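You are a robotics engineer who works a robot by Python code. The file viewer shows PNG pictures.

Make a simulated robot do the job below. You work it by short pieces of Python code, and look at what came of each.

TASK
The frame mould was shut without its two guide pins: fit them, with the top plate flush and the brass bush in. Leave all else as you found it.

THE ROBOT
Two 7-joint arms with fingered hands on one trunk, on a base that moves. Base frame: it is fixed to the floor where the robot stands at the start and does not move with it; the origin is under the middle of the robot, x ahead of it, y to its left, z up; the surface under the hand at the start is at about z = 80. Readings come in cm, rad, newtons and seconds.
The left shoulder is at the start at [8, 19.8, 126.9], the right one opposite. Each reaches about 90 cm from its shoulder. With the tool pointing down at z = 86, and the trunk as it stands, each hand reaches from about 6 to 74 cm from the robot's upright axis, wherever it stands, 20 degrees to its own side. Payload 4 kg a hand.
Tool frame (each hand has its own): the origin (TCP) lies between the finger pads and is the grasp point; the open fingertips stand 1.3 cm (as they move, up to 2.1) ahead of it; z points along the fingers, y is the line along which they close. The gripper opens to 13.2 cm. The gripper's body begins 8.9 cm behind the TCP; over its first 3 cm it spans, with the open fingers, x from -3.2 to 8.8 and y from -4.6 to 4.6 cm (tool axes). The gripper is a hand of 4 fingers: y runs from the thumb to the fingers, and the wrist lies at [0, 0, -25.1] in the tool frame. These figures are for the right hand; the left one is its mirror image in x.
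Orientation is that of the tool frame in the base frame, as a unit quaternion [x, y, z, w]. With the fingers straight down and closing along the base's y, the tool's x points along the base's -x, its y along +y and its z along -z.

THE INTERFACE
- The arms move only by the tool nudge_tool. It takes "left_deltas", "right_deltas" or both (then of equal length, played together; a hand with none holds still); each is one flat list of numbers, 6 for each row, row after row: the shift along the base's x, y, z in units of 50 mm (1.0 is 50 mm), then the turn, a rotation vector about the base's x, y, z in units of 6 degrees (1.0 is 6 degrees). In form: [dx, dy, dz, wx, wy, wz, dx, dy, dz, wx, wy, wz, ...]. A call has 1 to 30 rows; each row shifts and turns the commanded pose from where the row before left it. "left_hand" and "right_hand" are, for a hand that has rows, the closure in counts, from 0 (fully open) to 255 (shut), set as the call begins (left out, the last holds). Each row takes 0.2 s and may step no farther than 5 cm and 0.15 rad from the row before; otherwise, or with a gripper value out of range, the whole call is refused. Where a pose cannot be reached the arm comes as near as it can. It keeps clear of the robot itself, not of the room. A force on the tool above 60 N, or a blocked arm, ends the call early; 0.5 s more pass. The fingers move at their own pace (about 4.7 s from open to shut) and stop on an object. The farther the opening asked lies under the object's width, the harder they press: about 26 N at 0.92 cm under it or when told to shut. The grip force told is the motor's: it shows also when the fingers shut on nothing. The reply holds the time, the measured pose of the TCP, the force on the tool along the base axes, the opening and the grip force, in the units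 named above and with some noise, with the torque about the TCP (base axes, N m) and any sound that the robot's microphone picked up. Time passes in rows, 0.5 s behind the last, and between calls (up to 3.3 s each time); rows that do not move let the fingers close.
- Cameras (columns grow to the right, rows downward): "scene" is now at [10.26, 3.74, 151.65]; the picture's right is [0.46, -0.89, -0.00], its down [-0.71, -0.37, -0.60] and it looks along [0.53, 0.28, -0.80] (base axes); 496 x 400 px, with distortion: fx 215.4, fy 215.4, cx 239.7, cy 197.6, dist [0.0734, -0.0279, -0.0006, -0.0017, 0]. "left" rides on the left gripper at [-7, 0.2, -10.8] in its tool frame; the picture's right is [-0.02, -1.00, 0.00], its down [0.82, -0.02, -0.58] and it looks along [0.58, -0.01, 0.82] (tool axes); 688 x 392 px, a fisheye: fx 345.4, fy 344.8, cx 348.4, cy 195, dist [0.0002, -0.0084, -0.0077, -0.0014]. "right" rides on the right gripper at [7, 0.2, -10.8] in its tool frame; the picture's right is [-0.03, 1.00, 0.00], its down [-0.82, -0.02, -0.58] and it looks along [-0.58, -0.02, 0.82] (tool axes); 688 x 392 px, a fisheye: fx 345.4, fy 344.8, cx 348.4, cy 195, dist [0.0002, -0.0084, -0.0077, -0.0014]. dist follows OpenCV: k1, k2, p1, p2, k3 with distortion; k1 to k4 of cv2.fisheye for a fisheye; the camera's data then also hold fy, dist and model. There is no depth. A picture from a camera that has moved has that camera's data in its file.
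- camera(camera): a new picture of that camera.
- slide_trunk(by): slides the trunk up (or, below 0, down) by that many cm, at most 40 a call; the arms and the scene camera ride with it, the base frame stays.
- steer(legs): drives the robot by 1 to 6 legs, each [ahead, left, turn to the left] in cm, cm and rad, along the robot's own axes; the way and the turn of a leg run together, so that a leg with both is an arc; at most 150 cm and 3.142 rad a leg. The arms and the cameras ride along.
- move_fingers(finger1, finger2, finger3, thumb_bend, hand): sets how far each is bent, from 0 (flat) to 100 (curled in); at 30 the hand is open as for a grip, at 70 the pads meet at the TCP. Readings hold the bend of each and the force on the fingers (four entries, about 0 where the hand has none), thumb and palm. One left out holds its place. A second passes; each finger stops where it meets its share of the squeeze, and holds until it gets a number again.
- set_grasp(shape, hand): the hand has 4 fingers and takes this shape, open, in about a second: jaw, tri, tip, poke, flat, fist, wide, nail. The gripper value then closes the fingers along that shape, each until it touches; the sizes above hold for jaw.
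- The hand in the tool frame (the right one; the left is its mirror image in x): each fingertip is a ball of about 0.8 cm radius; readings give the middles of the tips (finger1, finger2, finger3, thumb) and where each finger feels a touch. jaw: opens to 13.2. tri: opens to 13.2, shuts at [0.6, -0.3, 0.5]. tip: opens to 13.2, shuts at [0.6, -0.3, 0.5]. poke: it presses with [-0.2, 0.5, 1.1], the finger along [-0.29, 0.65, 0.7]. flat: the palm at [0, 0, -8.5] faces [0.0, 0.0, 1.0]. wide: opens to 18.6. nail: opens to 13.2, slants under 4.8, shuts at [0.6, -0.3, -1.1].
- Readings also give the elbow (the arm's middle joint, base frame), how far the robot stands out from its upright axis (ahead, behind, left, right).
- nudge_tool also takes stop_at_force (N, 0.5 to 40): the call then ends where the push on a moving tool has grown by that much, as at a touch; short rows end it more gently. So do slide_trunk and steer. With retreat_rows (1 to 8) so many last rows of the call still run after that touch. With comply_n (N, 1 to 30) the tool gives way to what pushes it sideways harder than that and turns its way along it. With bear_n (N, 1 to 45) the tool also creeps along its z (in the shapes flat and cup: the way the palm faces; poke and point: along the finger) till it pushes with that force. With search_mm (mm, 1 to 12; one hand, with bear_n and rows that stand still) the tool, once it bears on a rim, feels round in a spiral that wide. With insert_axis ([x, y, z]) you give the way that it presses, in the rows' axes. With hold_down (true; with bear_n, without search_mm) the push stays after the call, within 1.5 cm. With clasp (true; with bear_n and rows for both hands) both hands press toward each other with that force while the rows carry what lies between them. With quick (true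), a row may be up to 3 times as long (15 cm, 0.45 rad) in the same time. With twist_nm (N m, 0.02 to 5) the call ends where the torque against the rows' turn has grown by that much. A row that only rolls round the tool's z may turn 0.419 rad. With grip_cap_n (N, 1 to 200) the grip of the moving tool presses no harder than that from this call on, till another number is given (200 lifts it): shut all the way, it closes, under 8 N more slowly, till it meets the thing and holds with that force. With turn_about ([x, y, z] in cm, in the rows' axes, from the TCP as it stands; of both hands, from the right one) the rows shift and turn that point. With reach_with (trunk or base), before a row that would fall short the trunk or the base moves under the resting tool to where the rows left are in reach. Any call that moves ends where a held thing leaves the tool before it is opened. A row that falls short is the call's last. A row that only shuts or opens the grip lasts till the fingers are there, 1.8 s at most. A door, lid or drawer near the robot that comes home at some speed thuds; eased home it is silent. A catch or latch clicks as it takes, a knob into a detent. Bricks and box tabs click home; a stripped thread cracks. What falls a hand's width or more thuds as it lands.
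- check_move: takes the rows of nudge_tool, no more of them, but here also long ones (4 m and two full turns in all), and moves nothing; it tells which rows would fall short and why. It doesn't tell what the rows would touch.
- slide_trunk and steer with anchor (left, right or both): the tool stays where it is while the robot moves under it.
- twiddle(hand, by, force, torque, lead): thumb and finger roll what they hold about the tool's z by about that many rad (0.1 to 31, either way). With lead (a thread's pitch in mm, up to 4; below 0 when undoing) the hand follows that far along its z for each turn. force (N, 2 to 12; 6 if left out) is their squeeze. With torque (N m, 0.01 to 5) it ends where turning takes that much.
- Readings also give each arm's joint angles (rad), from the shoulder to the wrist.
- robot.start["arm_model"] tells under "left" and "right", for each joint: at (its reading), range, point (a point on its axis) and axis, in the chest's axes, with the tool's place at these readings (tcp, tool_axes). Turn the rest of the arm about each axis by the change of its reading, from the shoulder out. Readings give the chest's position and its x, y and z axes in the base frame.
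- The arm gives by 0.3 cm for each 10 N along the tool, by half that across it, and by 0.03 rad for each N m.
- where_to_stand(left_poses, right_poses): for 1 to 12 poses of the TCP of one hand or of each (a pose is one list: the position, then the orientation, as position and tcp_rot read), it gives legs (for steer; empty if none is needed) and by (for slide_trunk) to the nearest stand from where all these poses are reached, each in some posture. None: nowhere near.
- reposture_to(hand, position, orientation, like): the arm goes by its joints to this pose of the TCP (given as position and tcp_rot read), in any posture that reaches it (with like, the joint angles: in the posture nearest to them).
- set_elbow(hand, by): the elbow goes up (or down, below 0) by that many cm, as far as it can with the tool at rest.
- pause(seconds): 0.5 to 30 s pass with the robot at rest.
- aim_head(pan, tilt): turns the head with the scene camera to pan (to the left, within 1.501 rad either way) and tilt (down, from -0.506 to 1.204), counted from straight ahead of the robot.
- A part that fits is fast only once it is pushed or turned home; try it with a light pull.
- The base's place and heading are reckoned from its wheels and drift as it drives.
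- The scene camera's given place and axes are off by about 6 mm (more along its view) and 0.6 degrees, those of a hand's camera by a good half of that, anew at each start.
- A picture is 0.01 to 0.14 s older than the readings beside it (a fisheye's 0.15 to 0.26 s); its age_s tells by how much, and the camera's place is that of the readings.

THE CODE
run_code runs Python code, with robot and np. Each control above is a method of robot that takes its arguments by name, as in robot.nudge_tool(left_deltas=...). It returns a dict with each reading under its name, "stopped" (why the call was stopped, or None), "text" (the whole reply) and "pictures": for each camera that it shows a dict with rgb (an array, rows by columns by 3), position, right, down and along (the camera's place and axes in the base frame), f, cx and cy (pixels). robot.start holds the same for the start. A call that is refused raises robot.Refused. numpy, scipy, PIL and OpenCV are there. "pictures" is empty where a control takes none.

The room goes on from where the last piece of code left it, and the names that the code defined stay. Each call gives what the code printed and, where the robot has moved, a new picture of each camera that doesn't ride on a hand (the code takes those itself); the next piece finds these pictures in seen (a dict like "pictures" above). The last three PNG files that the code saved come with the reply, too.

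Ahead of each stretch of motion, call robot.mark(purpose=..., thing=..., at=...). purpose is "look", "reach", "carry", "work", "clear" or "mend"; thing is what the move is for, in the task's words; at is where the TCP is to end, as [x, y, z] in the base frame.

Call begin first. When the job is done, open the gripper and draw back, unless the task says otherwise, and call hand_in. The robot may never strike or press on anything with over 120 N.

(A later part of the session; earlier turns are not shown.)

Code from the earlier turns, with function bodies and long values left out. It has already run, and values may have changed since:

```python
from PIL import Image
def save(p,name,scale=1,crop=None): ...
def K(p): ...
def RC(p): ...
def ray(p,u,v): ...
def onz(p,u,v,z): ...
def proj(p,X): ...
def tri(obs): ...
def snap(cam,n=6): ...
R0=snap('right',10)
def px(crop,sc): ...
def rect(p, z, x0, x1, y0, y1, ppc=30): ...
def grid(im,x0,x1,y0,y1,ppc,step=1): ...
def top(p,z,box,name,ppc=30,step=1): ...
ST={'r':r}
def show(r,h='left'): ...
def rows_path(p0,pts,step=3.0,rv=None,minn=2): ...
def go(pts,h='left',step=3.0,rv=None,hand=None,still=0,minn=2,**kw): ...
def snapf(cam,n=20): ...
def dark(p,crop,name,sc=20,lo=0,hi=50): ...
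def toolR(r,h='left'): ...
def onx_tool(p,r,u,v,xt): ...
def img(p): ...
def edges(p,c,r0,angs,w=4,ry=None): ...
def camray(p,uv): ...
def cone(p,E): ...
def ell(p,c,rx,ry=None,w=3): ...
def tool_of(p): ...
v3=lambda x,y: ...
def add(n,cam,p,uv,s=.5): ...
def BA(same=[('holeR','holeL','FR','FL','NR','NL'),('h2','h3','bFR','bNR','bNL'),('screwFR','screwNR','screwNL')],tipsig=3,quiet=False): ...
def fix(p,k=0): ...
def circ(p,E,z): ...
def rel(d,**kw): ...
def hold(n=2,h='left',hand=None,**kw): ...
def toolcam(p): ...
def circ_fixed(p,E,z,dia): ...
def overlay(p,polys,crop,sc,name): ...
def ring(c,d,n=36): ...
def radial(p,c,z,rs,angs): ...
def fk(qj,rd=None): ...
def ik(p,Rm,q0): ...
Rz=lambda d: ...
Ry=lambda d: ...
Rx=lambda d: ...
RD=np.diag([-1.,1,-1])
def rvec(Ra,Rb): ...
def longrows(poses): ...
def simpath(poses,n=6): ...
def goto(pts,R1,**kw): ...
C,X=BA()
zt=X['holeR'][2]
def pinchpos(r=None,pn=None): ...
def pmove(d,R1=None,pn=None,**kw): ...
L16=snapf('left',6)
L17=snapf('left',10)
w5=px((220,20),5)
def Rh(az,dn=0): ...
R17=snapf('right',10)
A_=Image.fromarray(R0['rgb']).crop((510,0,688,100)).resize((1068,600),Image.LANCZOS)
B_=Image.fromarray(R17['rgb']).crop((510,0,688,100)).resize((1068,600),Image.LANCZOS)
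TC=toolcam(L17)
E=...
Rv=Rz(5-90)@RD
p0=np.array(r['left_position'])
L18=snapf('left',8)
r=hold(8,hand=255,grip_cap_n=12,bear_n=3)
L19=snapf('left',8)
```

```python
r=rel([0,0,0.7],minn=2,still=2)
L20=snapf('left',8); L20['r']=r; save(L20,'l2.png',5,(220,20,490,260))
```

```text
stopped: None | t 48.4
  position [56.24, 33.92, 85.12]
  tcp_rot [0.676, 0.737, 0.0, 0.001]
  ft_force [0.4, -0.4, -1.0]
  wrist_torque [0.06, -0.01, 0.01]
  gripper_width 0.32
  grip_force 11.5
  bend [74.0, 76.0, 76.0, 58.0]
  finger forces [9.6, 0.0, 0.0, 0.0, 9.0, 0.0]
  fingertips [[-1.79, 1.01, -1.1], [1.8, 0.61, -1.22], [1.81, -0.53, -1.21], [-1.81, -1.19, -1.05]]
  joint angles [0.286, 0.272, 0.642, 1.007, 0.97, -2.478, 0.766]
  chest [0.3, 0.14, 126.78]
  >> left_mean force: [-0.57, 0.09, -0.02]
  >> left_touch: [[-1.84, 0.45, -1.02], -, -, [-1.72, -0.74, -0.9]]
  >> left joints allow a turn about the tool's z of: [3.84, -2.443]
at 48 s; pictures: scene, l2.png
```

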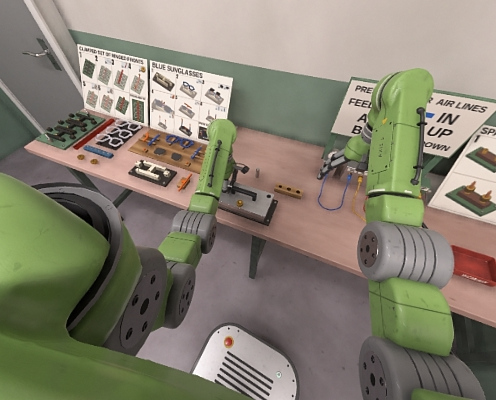

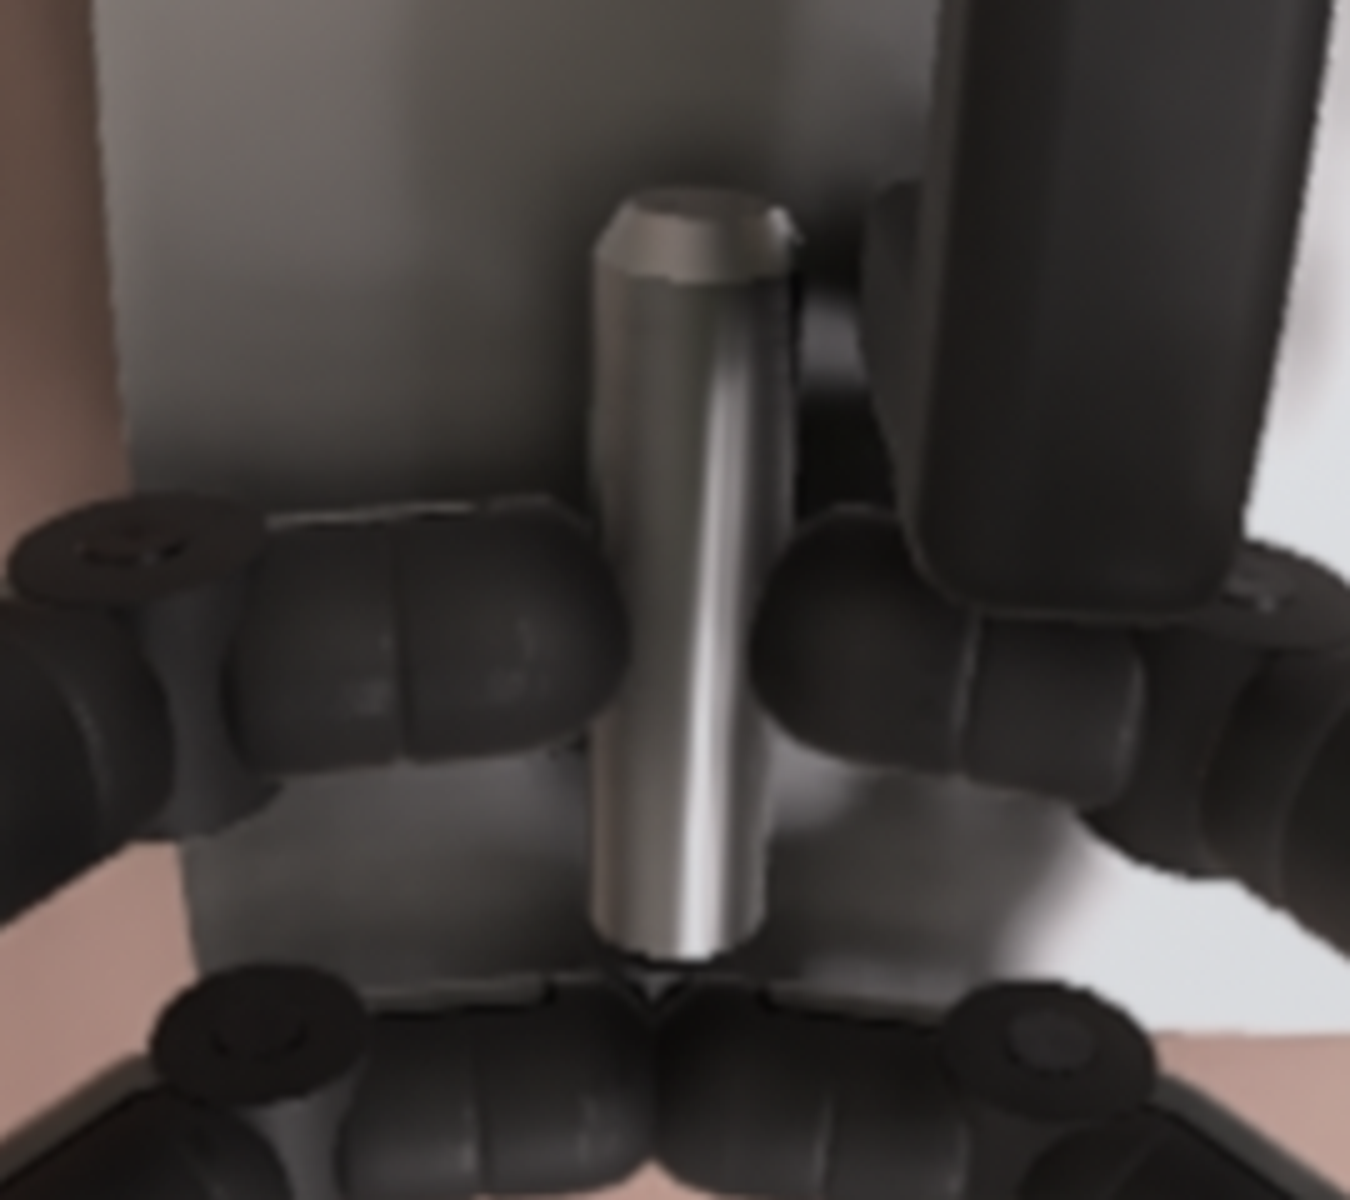

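```python
r=robot.pause(seconds=2.0); show(r)
L21=snapf('left',8); L21['r']=r; save(L21,'l2.png',5,(220,20,490,260))
```

```text
stopped: None | t 50.4
  position [56.27, 33.93, 85.11]
  tcp_rot [0.676, 0.737, 0.0, 0.001]
  ft_force [0.9, 0.5, -0.5]
  wrist_torque [-0.01, 0.02, -0.01]
  gripper_width 0.35
  grip_force 12.2
  bend [74.0, 76.0, 76.0, 58.0]
  finger forces [10.3, 0.0, 0.0, 0.1, 9.6, 0.1]
  fingertips [[-1.79, 1.01, -1.1], [1.8, 0.61, -1.22], [1.81, -0.53, -1.21], [-1.81, -1.19, -1.05]]
  joint angles [0.286, 0.274, 0.642, 1.005, 0.97, -2.478, 0.766]
  chest [0.32, 0.16, 126.78]
  >> left_mean force: [0.16, 0.05, -0.34]
  >> left_touch: [[-1.77, 0.53, -1.04], -, -, [-1.81, -0.69, -1.0]]
at 50 s; pictures: scene, l2.png
```

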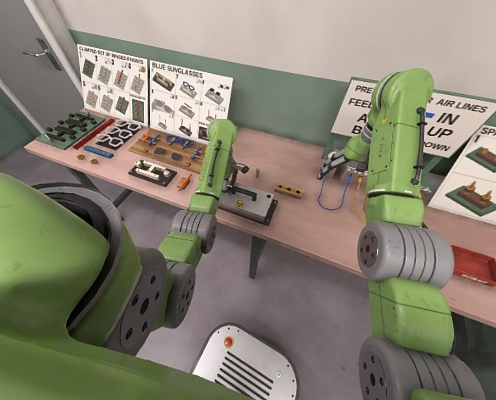

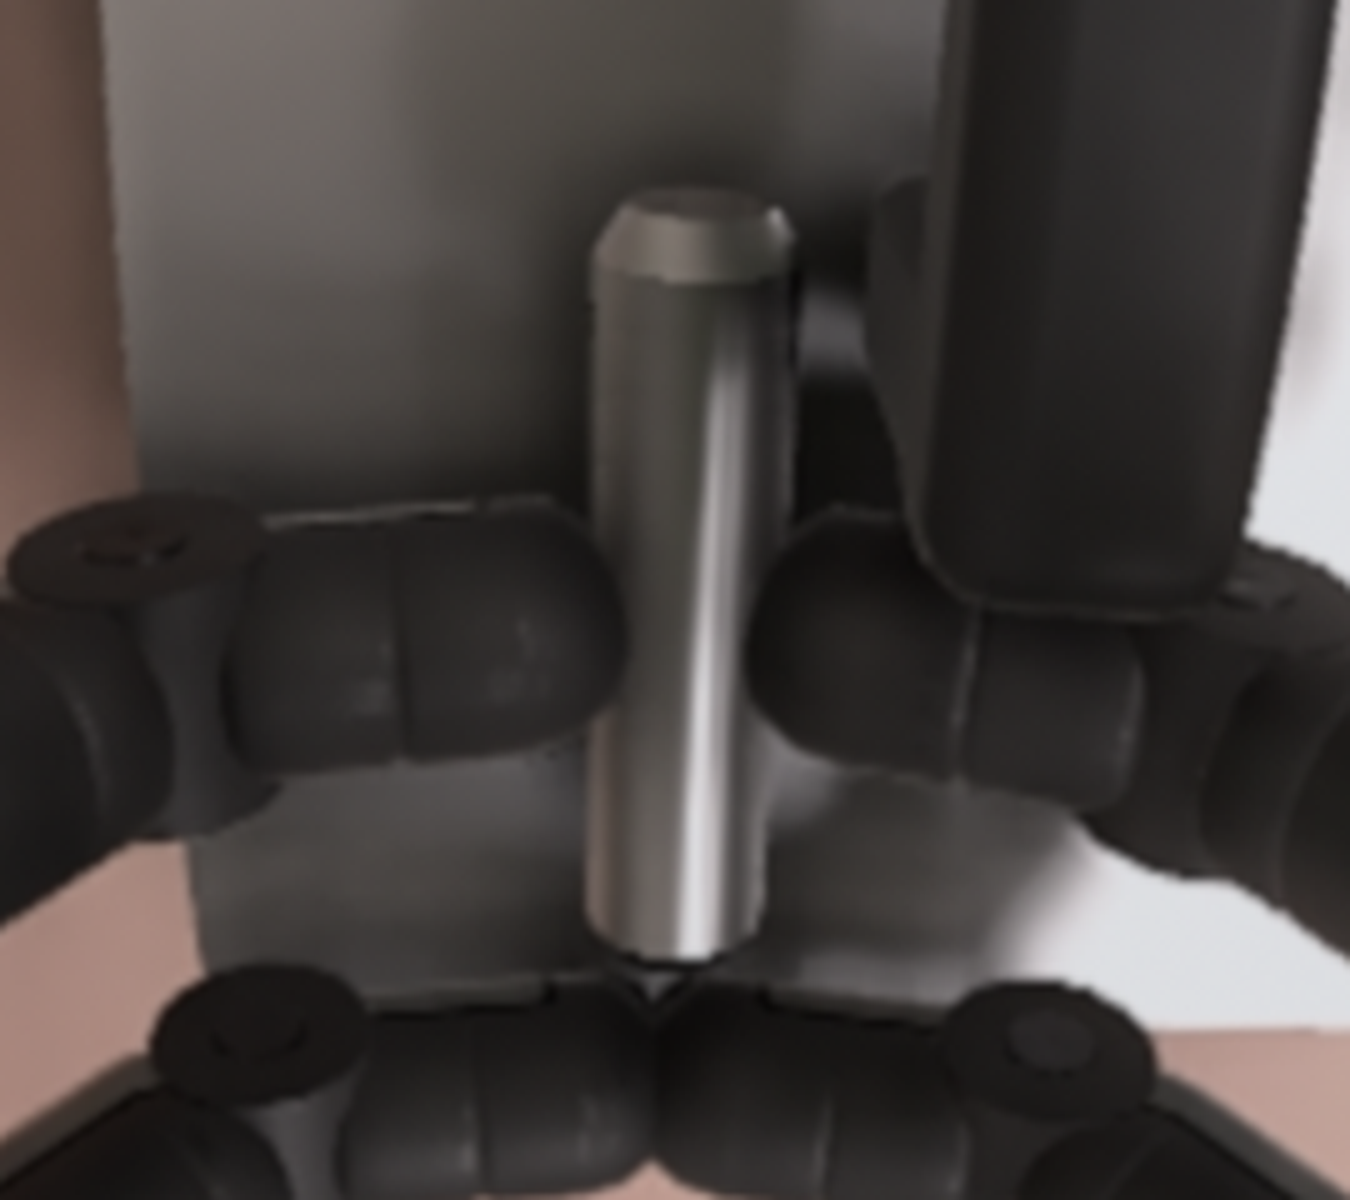

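```python
robot.mark(purpose='carry',thing='thin guide pin',at=[51.1,33.55,84.4])
r=rel([-0.2,2.1,0.1],step=1.2)
r=robot.move_fingers(finger2=28,finger3=28,hand='left'); show(r)
L22=snapf('left',8); L22['r']=r; save(L22,'l2.png',5,(220,20,490,260))
```

```text
stopped: None | t 51.4
  position [56.14, 36.09, 85.28]
  tcp_rot [0.676, 0.737, 0.0, 0.001]
  ft_force [0.2, 0.8, -0.3]
  wrist_torque [0.02, -0.03, 0.01]
  gripper_width 0.35
  grip_force 12.0
  bend [74.0, 76.0, 76.0, 58.0]
  finger forces [10.3, 0.1, 0.0, 0.0, 9.6, 0.0]
  fingertips [[-1.79, 1.01, -1.1], [1.8, 0.61, -1.22], [1.81, -0.53, -1.21], [-1.81, -1.19, -1.05]]
  joint angles [0.33, 0.297, 0.63, 0.991, 0.965, -2.47, 0.717]
  chest [0.32, 0.18, 126.78]
  >> left_touch: [[-1.73, 0.59, -0.99], -, -, [-1.74, -0.62, -0.97]]
  >> left joints allow a turn about the tool's z of: [3.84, -2.443]
stopped: None | t 52.6
  position [56.14, 36.07, 85.28]
  tcp_rot [0.676, 0.737, 0.0, 0.001]
  ft_force [-0.1, -0.1, -1.4]
  wrist_torque [0.02, 0.02, -0.02]
  gripper_width 0.71
  grip_force 9.7
  bend [74.0, 63.0, 63.0, 58.0]
  finger forces [9.9, 0.0, 0.0, 0.0, 9.1, 0.0]
  fingertips [[-1.79, 1.01, -1.1], [1.83, 2.3, -0.29], [1.81, -2.29, -0.27], [-1.81, -1.19, -1.05]]
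  joint angles [0.328, 0.297, 0.63, 0.991, 0.965, -2.47, 0.717]
  chest [0.32, 0.17, 126.78]
  >> left_mean force: [-0.17, 0.03, -0.4]
  >> left_touch: [[-1.83, 0.49, -1.04], -, -, [-1.83, -0.72, -0.99]]
at 53 s; pictures: scene, l2.png
```

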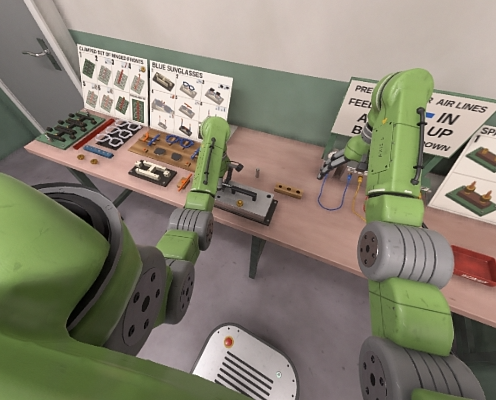

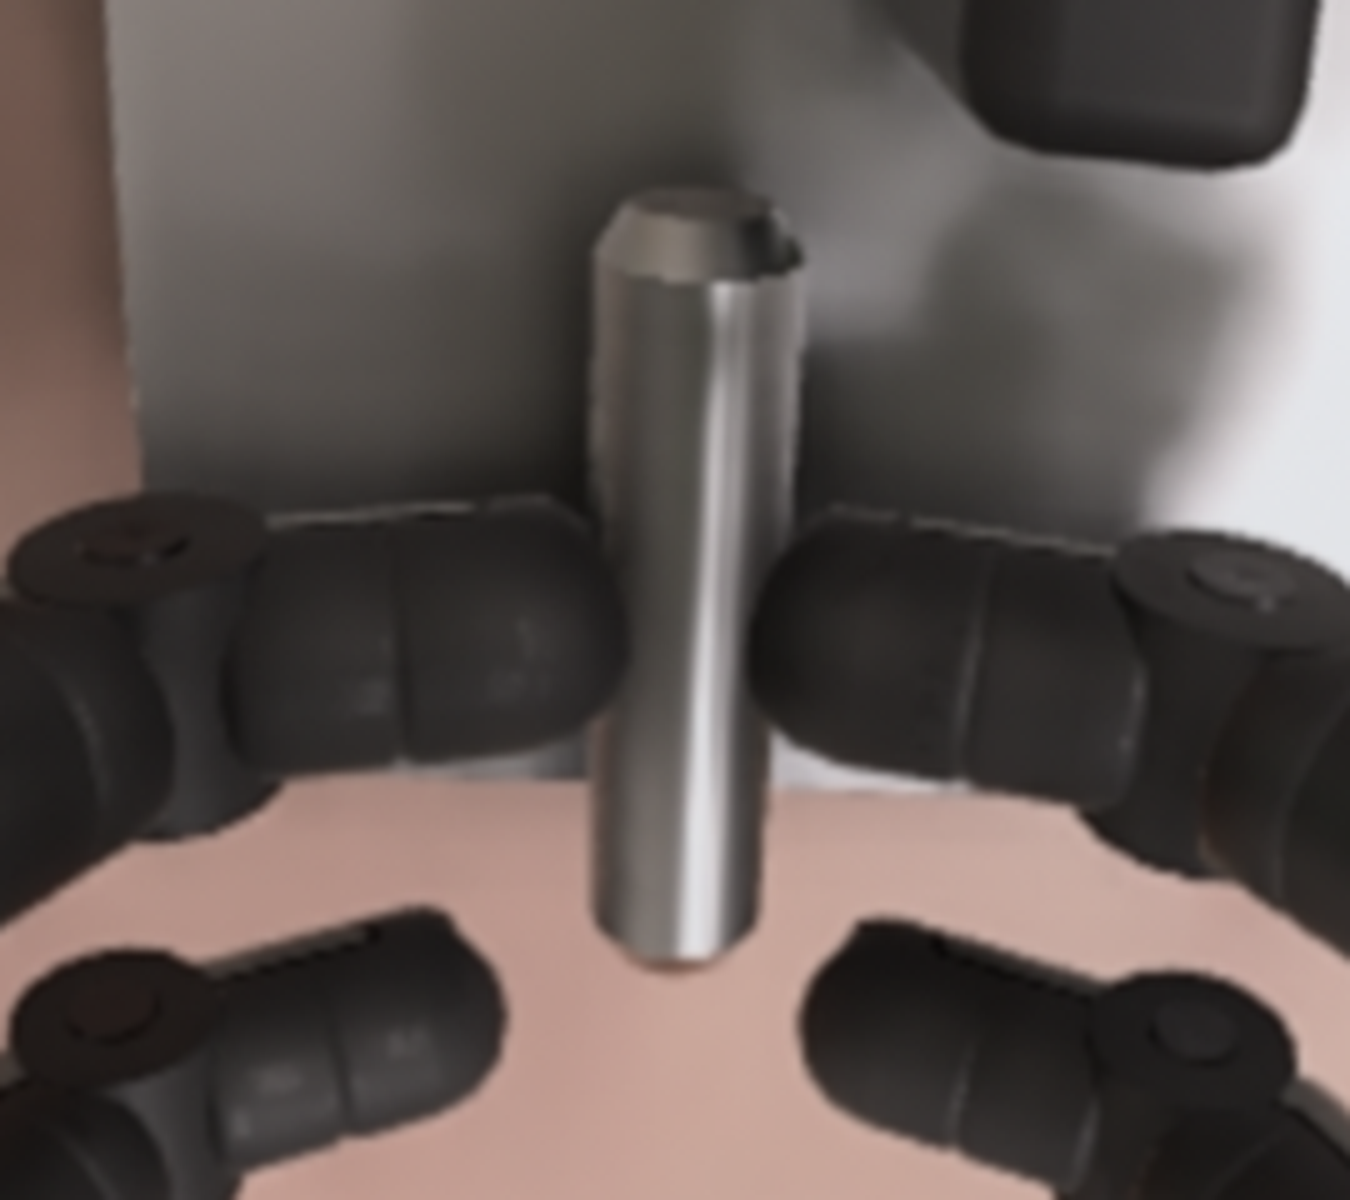

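```python
TC=toolcam(L22)
for z in (-1.0,-.85,-.7):
    e1=onz(TC,*w5(699,254),z); e2=onz(TC,*w5(676,912),z); s1=onz(TC,*w5(699,281),z-.6); s2=onz(TC,*w5(676,960),z-.6); print(z,e1,e2,s1,s2)
print('on plate',onz(TC,*w5(690,275),-1.5),onz(TC,*w5(672,958),-1.5))
def follow(poses,pn,still=0,hand=None,check=False,**kw):
    p=np.array(ST['r']['left_position']);Rc=toolR(ST['r']);out=[]
    for p1,R1 in poses:
        t1=np.array(p1)-R1@pn; out+=list((t1-p)/5)+list(rvec(Rc,R1)/np.radians(6)); p=t1;Rc=R1
    out=[float(x) for x in out]+[0.]*6*still
    if check: print(robot.check_move(left_deltas=out)['text']); return
    if hand is not None: kw['left_hand']=int(hand)
    r=robot.nudge_tool(left_deltas=out,**kw); show(r); return r
ease=lambda t:0.4*t+0.6*(0.5-0.5*np.cos(np.pi*t))
MC=(X['FL']+X['FR']+X['NL']+X['NR'])/4; MYAW=np.degrees(np.arctan2(X['FR'][0]-X['FL'][0],X['FL'][1]-X['FR'][1])); print(MC,MYAW)
def mould_dist(P_):
    q=(np.atleast_2d(P_)-[MC[0],MC[1],0])@Rz(MYAW)
    def box(c,h): return np.linalg.norm(np.maximum(np.abs(q-c)-h,0),axis=1)
    return np.min([box([0,0,82.4],[5.5,10.5,2.55]),box([0,0,80.5],[6,12.5,.8]),box([0,0,86.7],[.75,5.0,1.9]),box([-3.7,0,85.6],[1.2,1.2,.7]),q[:,2]-79.8],0)
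PN=np.array([-1.8,-.1,-.85])
FING=np.array([[1.8,s*y,z] for s in(-1,1) for y,z in [(7.7,.5),(7.9,-1.5),(7.2,-4),(5.5,-6.5),(3.5,-8.5),(0,-9)]]+[[-1.8,s*y,z] for s in (-1,1) for y,z in [(1.1,-1.1),(3,-1.6),(5,-4)]])
pa=pinchpos(); pb=np.array([50.5,34.15,89.3]); poses=[]
for t in np.linspace(0,1,21)[1:]:
    e=ease(t); R1=Rh(-85+40*e,90*(1-e)) ; p1=pa+(pb-pa)*np.array([e**1.5,e,1-(1-e)**2]); poses.append((p1,R1))
print([round(mould_dist(p1+(FING-PN)@R1.T).min(),1) for p1,R1 in poses])
follow(poses,PN,check=True)
```

```text
-1.0 [-4.16 -0.1  -1.  ] [ 0.47 -0.11 -1.  ] [-4.17 -0.08 -1.6 ] [ 0.42 -0.1  -1.6 ]
-0.85 [-4.12 -0.1  -0.85] [ 0.59 -0.11 -0.85] [-4.13 -0.09 -1.45] [ 0.54 -0.11 -1.45]
-0.7 [-4.08 -0.11 -0.7 ] [ 0.7  -0.12 -0.7 ] [-4.08 -0.09 -1.3 ] [ 0.66 -0.11 -1.3 ]
on plate [-4.17 -0.04 -1.5 ] [ 0.49 -0.08 -1.5 ]
[54.96 25.61 84.95] 4.327905852086435
[np.float64(1.4), np.float64(1.2), np.float64(1.0), np.float64(0.9), np.float64(1.0), np.float64(1.3), np.float64(1.6), np.float64(1.8), np.float64(2.1), np.float64(2.3), np.float64(2.5), np.float64(2.4), np.float64(2.3), np.float64(2.3), np.float64(2.4), np.float64(2.4), np.float64(2.4), np.float64(2.5), np.float64(2.5), np.float64(2.5)]
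every row is in reach
left fingertips at the last pose, as now bent (base frame): [[51.0, 35.1, 89.2], [52.5, 35.5, 85.6], [49.3, 32.2, 85.6], [49.5, 33.5, 89.2]]
at 53 s; pictures: scene
```

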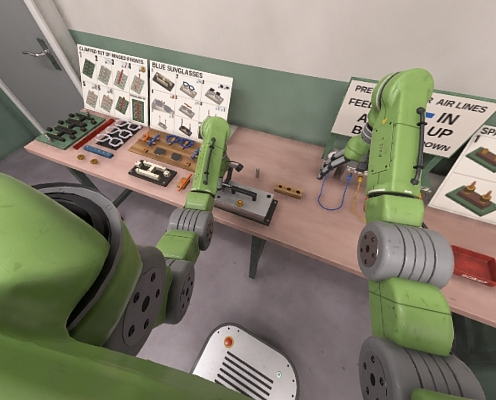

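```python
PN=np.array([-1.8,-.1,-.9])
pa=pinchpos(); pb=np.array([50.5,34.15,89.9]); poses=[]
for t in np.linspace(0,1,23)[1:]:
    e=ease(t); R1=Rh(-85+40*e,90*(1-e)) ; p1=pa+(pb-pa)*np.array([e**1.5,e,1-(1-t)**3.5])+[0,.4*np.sin(np.pi*t**.5),0]; poses.append((p1,R1))
cl=[float(round(mould_dist(p1+(FING-PN)@R1.T).min(),1)) for p1,R1 in poses]; print(cl)
assert min(cl)>1.3
r=follow(poses,PN,still=3); print(pinchpos())
L23=snapf('left',10); L23['r']=r; save(L23,'l.png',1.5); save(L23,'l2.png',5,(220,50,490,300))
S23=snapf('scene',10); save(S23,'s.png',10,(170,160,260,240))
```

```text
[1.7, 1.7, 1.6, 1.6, 1.6, 1.7, 1.8, 2.0, 2.2, 2.3, 2.5, 2.7, 2.8, 2.7, 2.7, 2.7, 2.7, 2.7, 2.7, 2.7, 2.7, 2.7]
stopped: None | t 57.7
  position [51.12, 33.71, 88.07]
  tcp_rot [0.27, 0.655, -0.269, 0.653]
  ft_force [-0.6, -0.1, -0.7]
  wrist_torque [0.02, 0.02, 0.01]
  gripper_width 0.71
  grip_force 9.5
  bend [74.0, 62.0, 62.0, 58.0]
  finger forces [10.2, 0.1, 0.0, 0.0, 9.5, 0.0]
  fingertips [[-1.79, 1.01, -1.1], [1.75, 2.62, -0.29], [1.89, -2.63, -0.35], [-1.81, -1.19, -1.05]]
  joint angles [0.899, -0.07, 0.654, 0.789, 2.246, -2.07, 0.499]
  chest [0.39, 0.3, 126.42]
  >> left_mean force: [0.0, 0.11, -0.07]
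  >> left_touch: [[-1.78, 0.46, -1.02], -, -, [-1.79, -0.69, -1.0]]
  >> left joints allow a turn about the tool's z of: [3.491, -2.793]
[50.41 34.27 89.87]
at 58 s; pictures: scene, l.png, l2.png, s.png
```

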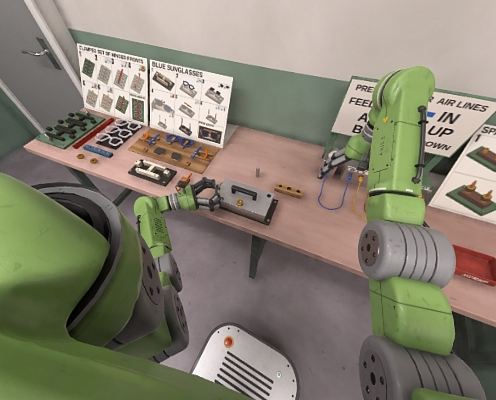

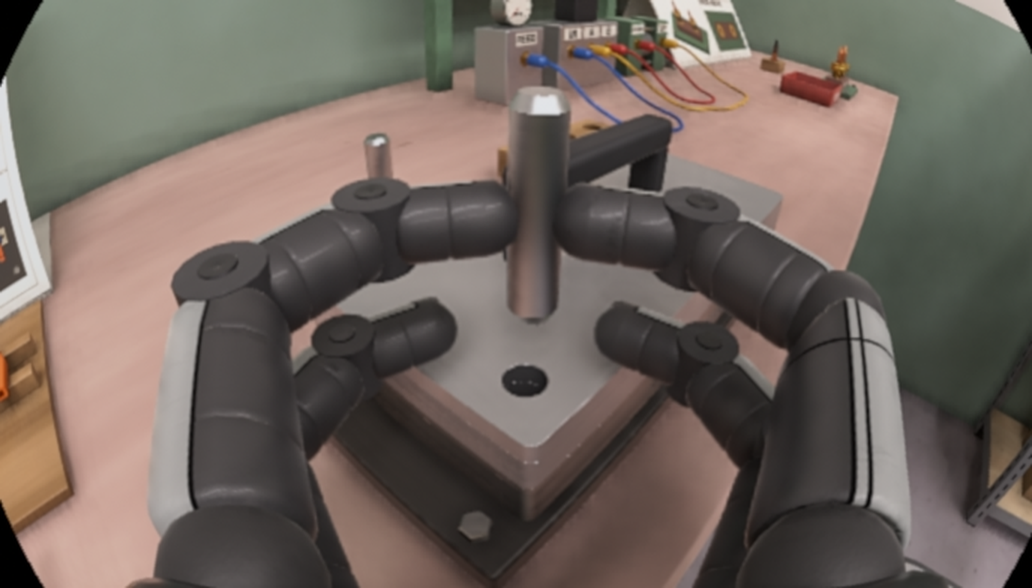

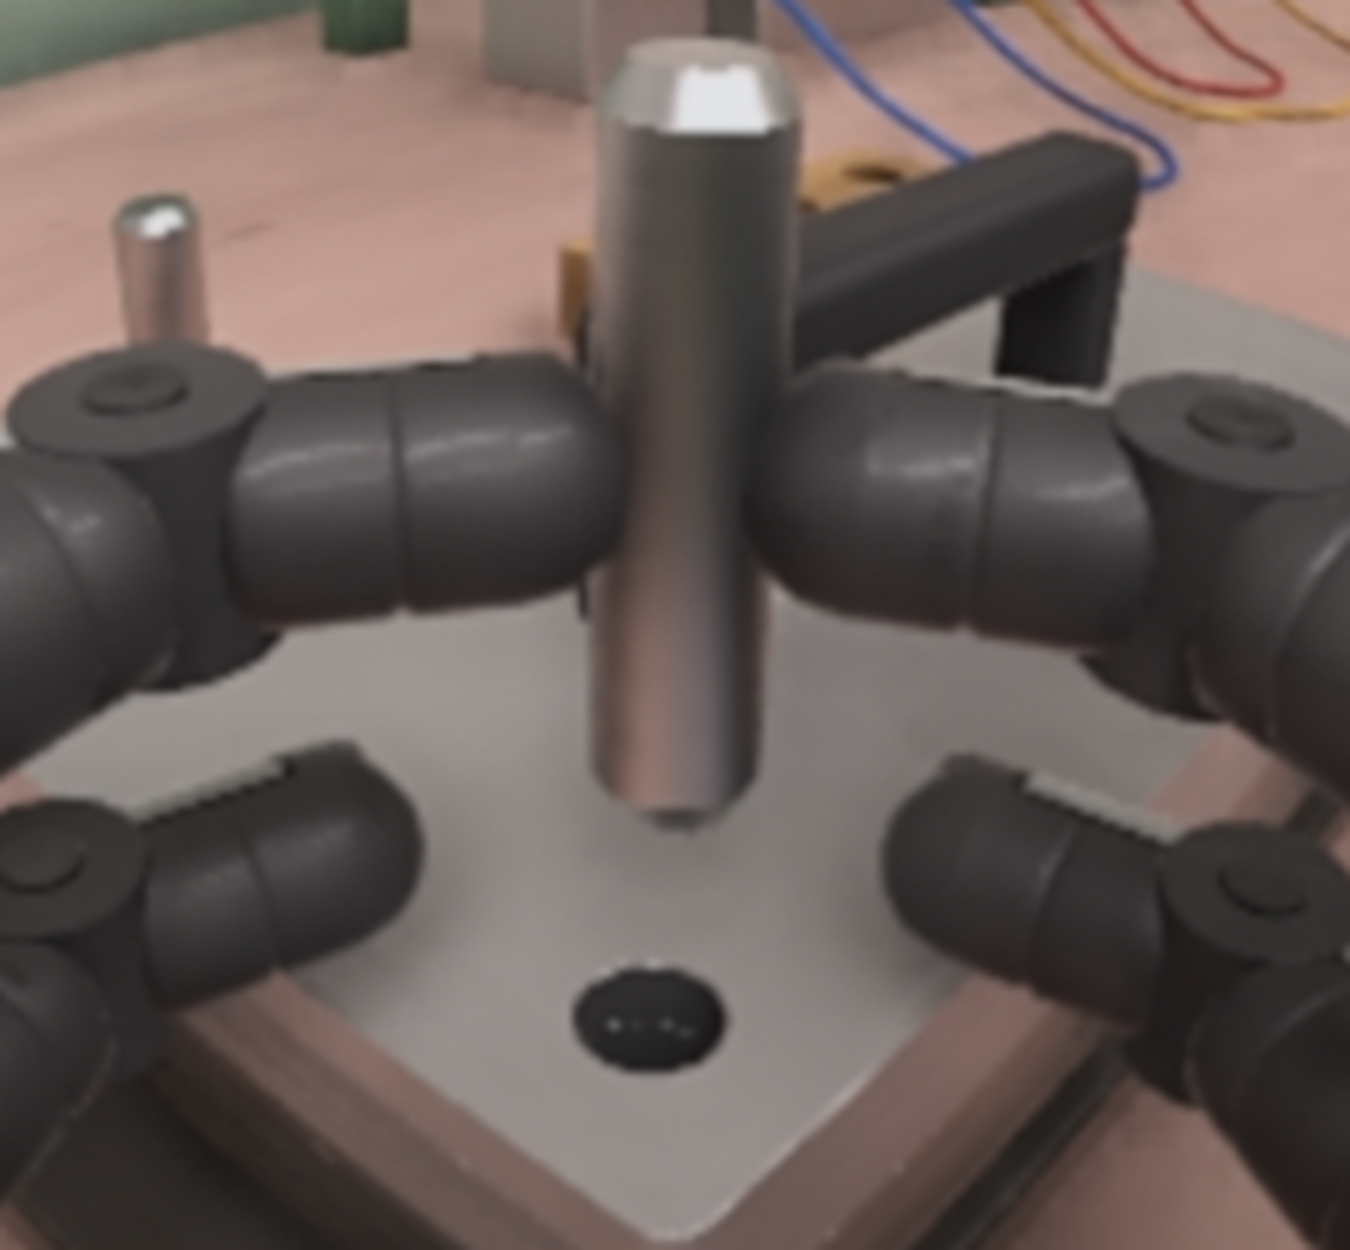

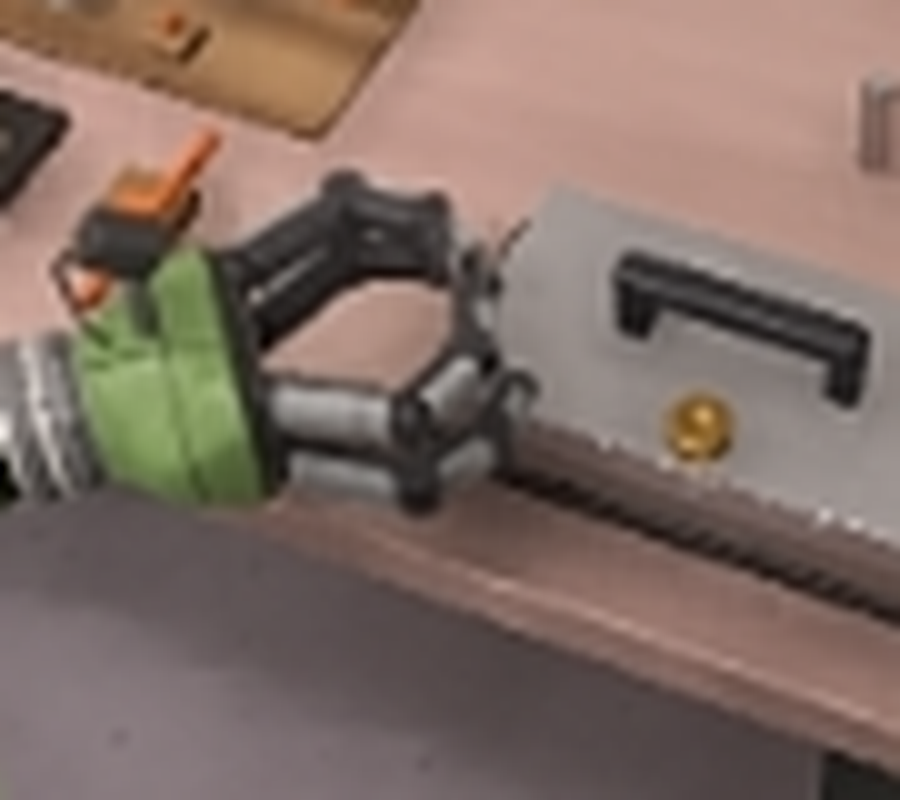

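```python
r=robot.move_fingers(finger2=25,finger3=25,hand='left'); show(r)
```

```text
stopped: None | t 58.9
  position [51.12, 33.71, 88.07]
  tcp_rot [0.271, 0.654, -0.27, 0.653]
  ft_force [0.4, 0.3, -1.3]
  wrist_torque [0.01, 0.01, 0.01]
  gripper_width 0.71
  grip_force 9.4
  bend [74.0, 51.0, 50.0, 60.0]
  finger forces [10.3, 0.0, 0.0, 0.0, 9.6, 0.1]
  fingertips [[-1.79, 1.01, -1.1], [1.82, 4.08, 0.13], [1.85, -4.12, 0.18], [-1.84, -1.26, -1.2]]
  joint angles [0.899, -0.07, 0.654, 0.789, 2.246, -2.07, 0.499]
  chest [0.38, 0.29, 126.42]
  >> left_mean force: [0.03, 0.02, -0.16]
  >> left_touch: [[-1.83, 0.46, -1.0], -, -, [-1.79, -0.72, -0.96]]
at 59 s; pictures: scene
```

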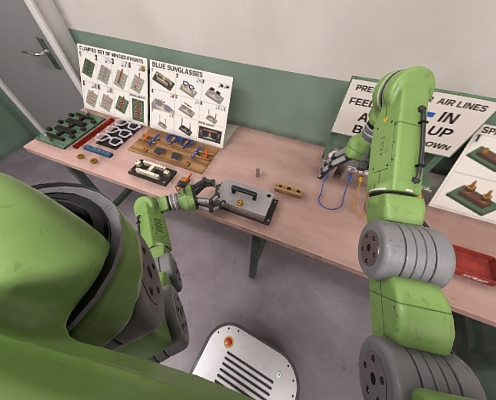

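```python
r=robot.move_fingers(finger2=25,finger3=25,hand='left'); r=robot.pause(seconds=0.5); show(r)
L24=snapf('left',12); L24['r']=r; save(L24,'l.png',1.5); save(L24,'l2.png',7,(280,170,420,370))
TC=toolcam(L24); q=fix(L24); t,Rt=tool_of(L24)
cc,E=ell(L24,(349.5,253.5),15.2,10.8,3); print(cc)
for z in (zt-.15,zt,zt+.15):
    c_,d_=circ(q,E,z); print(z,c_,d_,'tool',Rt.T@(np.r_[c_,z]-t))
print(t,Rt)
tips=np.array(r['left_position'])+np.array(r['left_fingertips'])@toolR(r).T; print(mould_dist(tips-[0,0,3]))
```

```text
stopped: None | t 60.4
  position [51.12, 33.71, 88.07]
  tcp_rot [0.271, 0.654, -0.271, 0.652]
  ft_force [0.3, 0.0, -1.3]
  wrist_torque [-0.01, -0.01, -0.01]
  gripper_width 0.67
  grip_force 11.4
  bend [74.0, 46.0, 46.0, 60.0]
  finger forces [11.2, 0.1, 0.1, 0.0, 10.6, 0.1]
  fingertips [[-1.79, 1.01, -1.1], [1.77, 4.68, 0.38], [1.76, -4.81, 0.38], [-1.87, -1.16, -1.08]]
  joint angles [0.899, -0.07, 0.654, 0.789, 2.246, -2.07, 0.499]
  chest [0.38, 0.29, 126.42]
  >> left_mean force: [0.02, -0.1, -0.48]
  >> left_touch: [[-1.81, 0.5, -0.92], -, -, [-1.74, -0.69, -1.06]]
[349.51 253.49]
84.79173813679316 [50.64 34.18] 1.2293862575241266 tool [ 3.31  0.01 -0.7 ]
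84.94173813679316 [50.54 34.28] 1.2110818861067785 tool [ 3.16  0.02 -0.85]
85.09173813679317 [50.44 34.39] 1.1927775146816815 tool [ 3.01  0.02 -0.99]
[51.15 33.67 88.1 ] [[-0.01  0.71  0.71]
 [-0.    0.71 -0.71]
 [-1.   -0.   -0.  ]]
[1.91 0.63 1.13 1.99]
at 60 s; pictures: scene, l.png, l2.png
```

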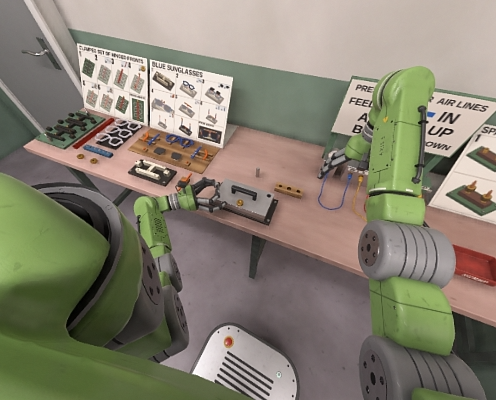

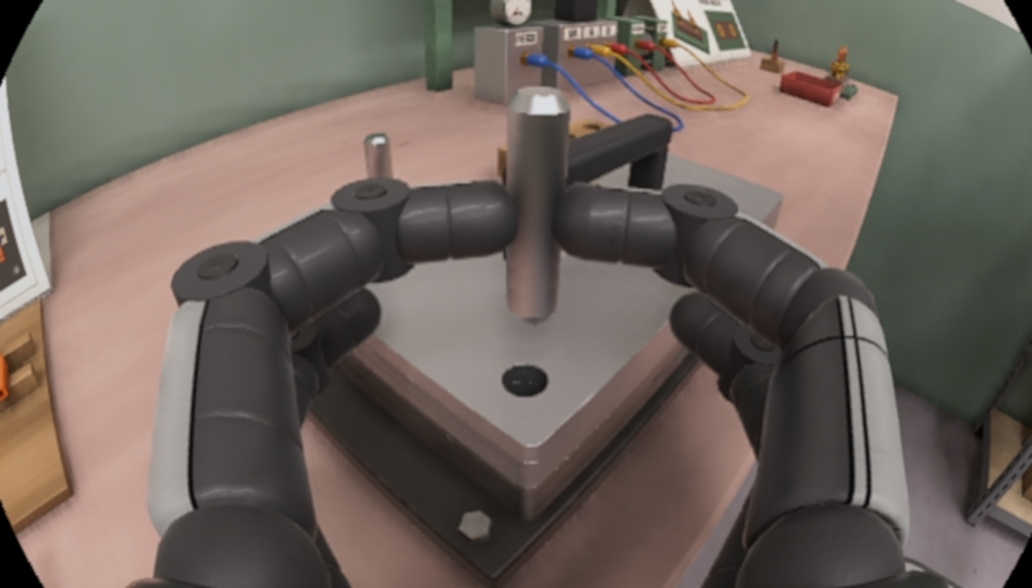

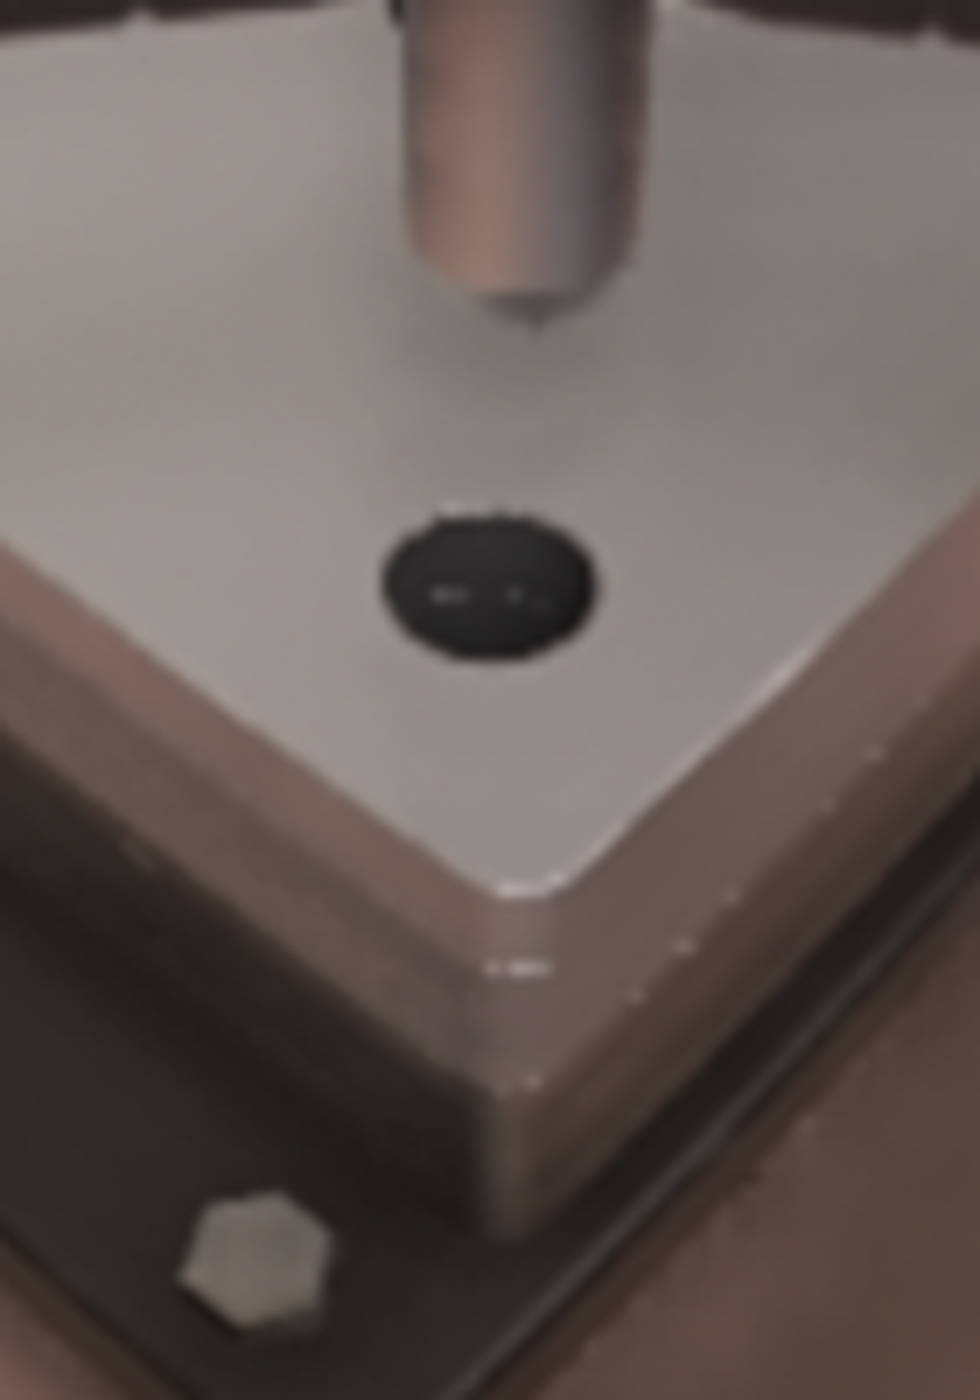

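```python
r=robot.move_fingers(finger2=30,hand='left'); show(r)
tips=np.array(r['left_position'])+np.array(r['left_fingertips'])@toolR(r).T; print(mould_dist(tips-[0,0,3]))
print(robot.check_move(left_deltas=[0.]*6)['text'],tips)
```

```text
stopped: None | t 61.3
  position [51.12, 33.71, 88.07]
  tcp_rot [0.27, 0.655, -0.269, 0.652]
  ft_force [-0.5, -0.4, -1.1]
  wrist_torque [0.0, 0.02, -0.02]
  gripper_width 0.66
  grip_force 10.4
  bend [73.0, 45.0, 42.0, 58.0]
  finger forces [10.5, 0.1, 0.0, 0.0, 10.3, 0.1]
  fingertips [[-1.84, 1.01, -1.01], [1.75, 4.97, 0.59], [1.89, -5.32, 0.46], [-1.84, -1.09, -1.27]]
  joint angles [0.899, -0.07, 0.654, 0.789, 2.246, -2.07, 0.499]
  chest [0.38, 0.29, 126.42]
  >> left_mean force: [-0.11, 0.19, -0.48]
  >> left_touch: [[-1.79, 0.53, -0.88], -, -, [-1.75, -0.61, -0.99]]
[1.96 0.68 1.45 1.97]
every row is in reach
left fingertips at the last pose, as now bent (base frame): [[51.2, 35.0, 89.8], [55.1, 36.7, 86.2], [47.7, 29.4, 86.2], [49.5, 33.7, 89.8]] [[51.12 35.13 89.91]
 [55.04 36.82 86.32]
 [47.69 29.62 86.18]
 [49.46 33.83 89.92]]
at 61 s; pictures: scene
```

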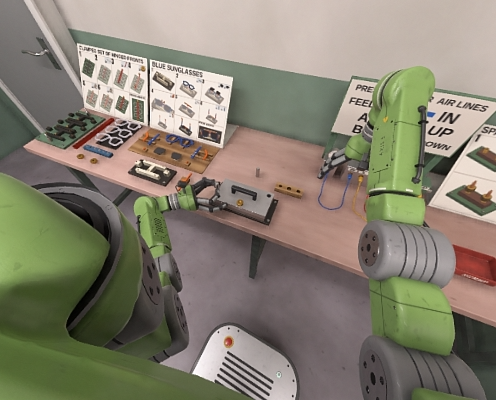

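```python
L25=snapf('left',12); L25['r']=r; TC=toolcam(L25); q=fix(L25); t,Rt=tool_of(L25)
def xring(c,d,n=36): a_=np.linspace(0,2*np.pi,n,endpoint=False); return np.array(c)+np.c_[0*a_,np.cos(a_),np.sin(a_)]*d/2
overlay(TC,[xring([-4.14,-.1,-.87],1.2),xring([.55,-.1,-.87],1.2),xring([-4.49,-.1,-.87],.86),xring([.9,-.1,-.87],.86)],(300,50,420,270),6,'o.png')
# lying on the plate: shoulder distance
print(onz(toolcam(L18),*w5(690,276),-.3-1.2),onz(toolcam(L18),*w5(672,958),-.3-1.2))
cc,E=ell(L25,(349.5,253.5),15.2,10.8,3); c_,d_=circ(q,E,zt); print(c_,d_,'tool',Rt.T@(np.r_[c_,zt]-t))
```

```text
[-4.17 -0.04 -1.5 ] [ 0.49 -0.08 -1.5 ]
[50.54 34.28] 1.2111237135414992 tool [ 3.16  0.01 -0.85]
at 61 s; pictures: o.png
```

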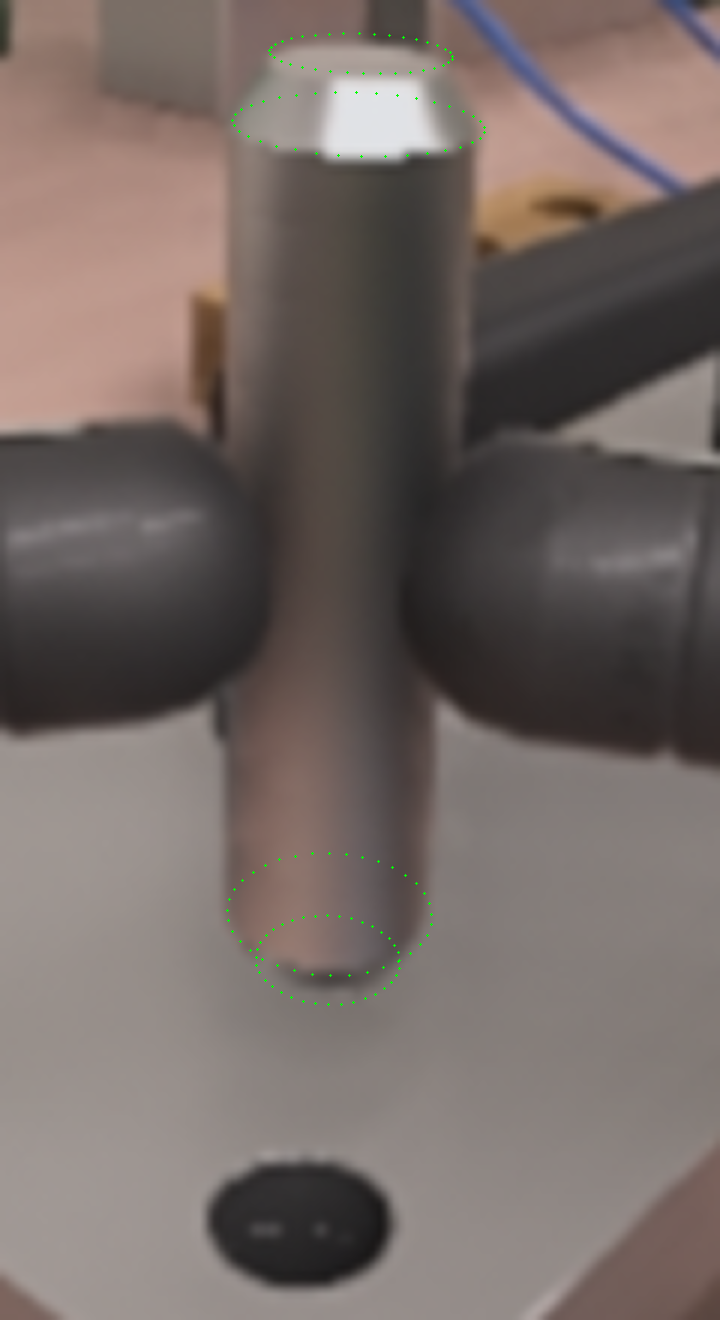

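```python
PN=np.array([-1.8,-.08,-.87])
r=pmove([0.04,0.14,-1.7],Rh(-39.5),step=0.8,still=3); print(pinchpos())
def holecheck(name='o.png'):
    global Lh
    Lh=snapf('left',12); TC=toolcam(Lh); q=fix(Lh); t,Rt=tool_of(Lh)
    c0=proj(q,[50.54,34.28,zt])[0]
    E=edges(Lh,c0,16.3,np.arange(-20,201,8),4,10.5); c_,sd=circ_fixed(q,E,zt,1.21); ht=Rt.T@(np.r_[c_,zt]-t); print(c_,sd,'tool',ht,'t',t)
    overlay(TC,[xring([-4.14,-.07,-.87],1.2),xring([.55,-.08,-.87],1.2),xring(ht,1.21)],(300,50,420,270),6,name); return ht
ht=holecheck(); save(Lh,'l.png',1.5)
```

```text
stopped: None | t 62.6
  position [51.24, 33.86, 86.38]
  tcp_rot [0.237, 0.664, -0.239, 0.668]
  ft_force [-0.2, 1.0, -0.8]
  wrist_torque [0.0, 0.0, 0.0]
  gripper_width 0.61
  grip_force 9.2
  bend [73.0, 44.0, 42.0, 92.0]
  finger forces [9.5, 0.0, 0.0, 0.0, 9.6, 0.1]
  fingertips [[-1.84, 1.01, -1.01], [1.81, 5.05, 0.57], [1.81, -5.44, 0.63], [-1.84, -1.09, -1.27]]
  joint angles [0.902, -0.122, 0.635, 0.822, 2.204, -1.944, 0.394]
  chest [0.38, 0.29, 126.42]
  >> left_mean force: [0.07, 0.13, -0.51]
  >> left_touch: [[-1.82, 0.48, -0.84], -, -, [-1.82, -0.57, -0.87]]
  >> left joints allow a turn about the tool's z of: [3.491, -2.793]
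[50.51 34.36 88.17]
[50.48 34.2 ] 0.007009285407044626 tool [ 1.41 -0.1  -0.89] t [51.23 33.72 86.36]
at 63 s; pictures: scene, o.png, l.png
```

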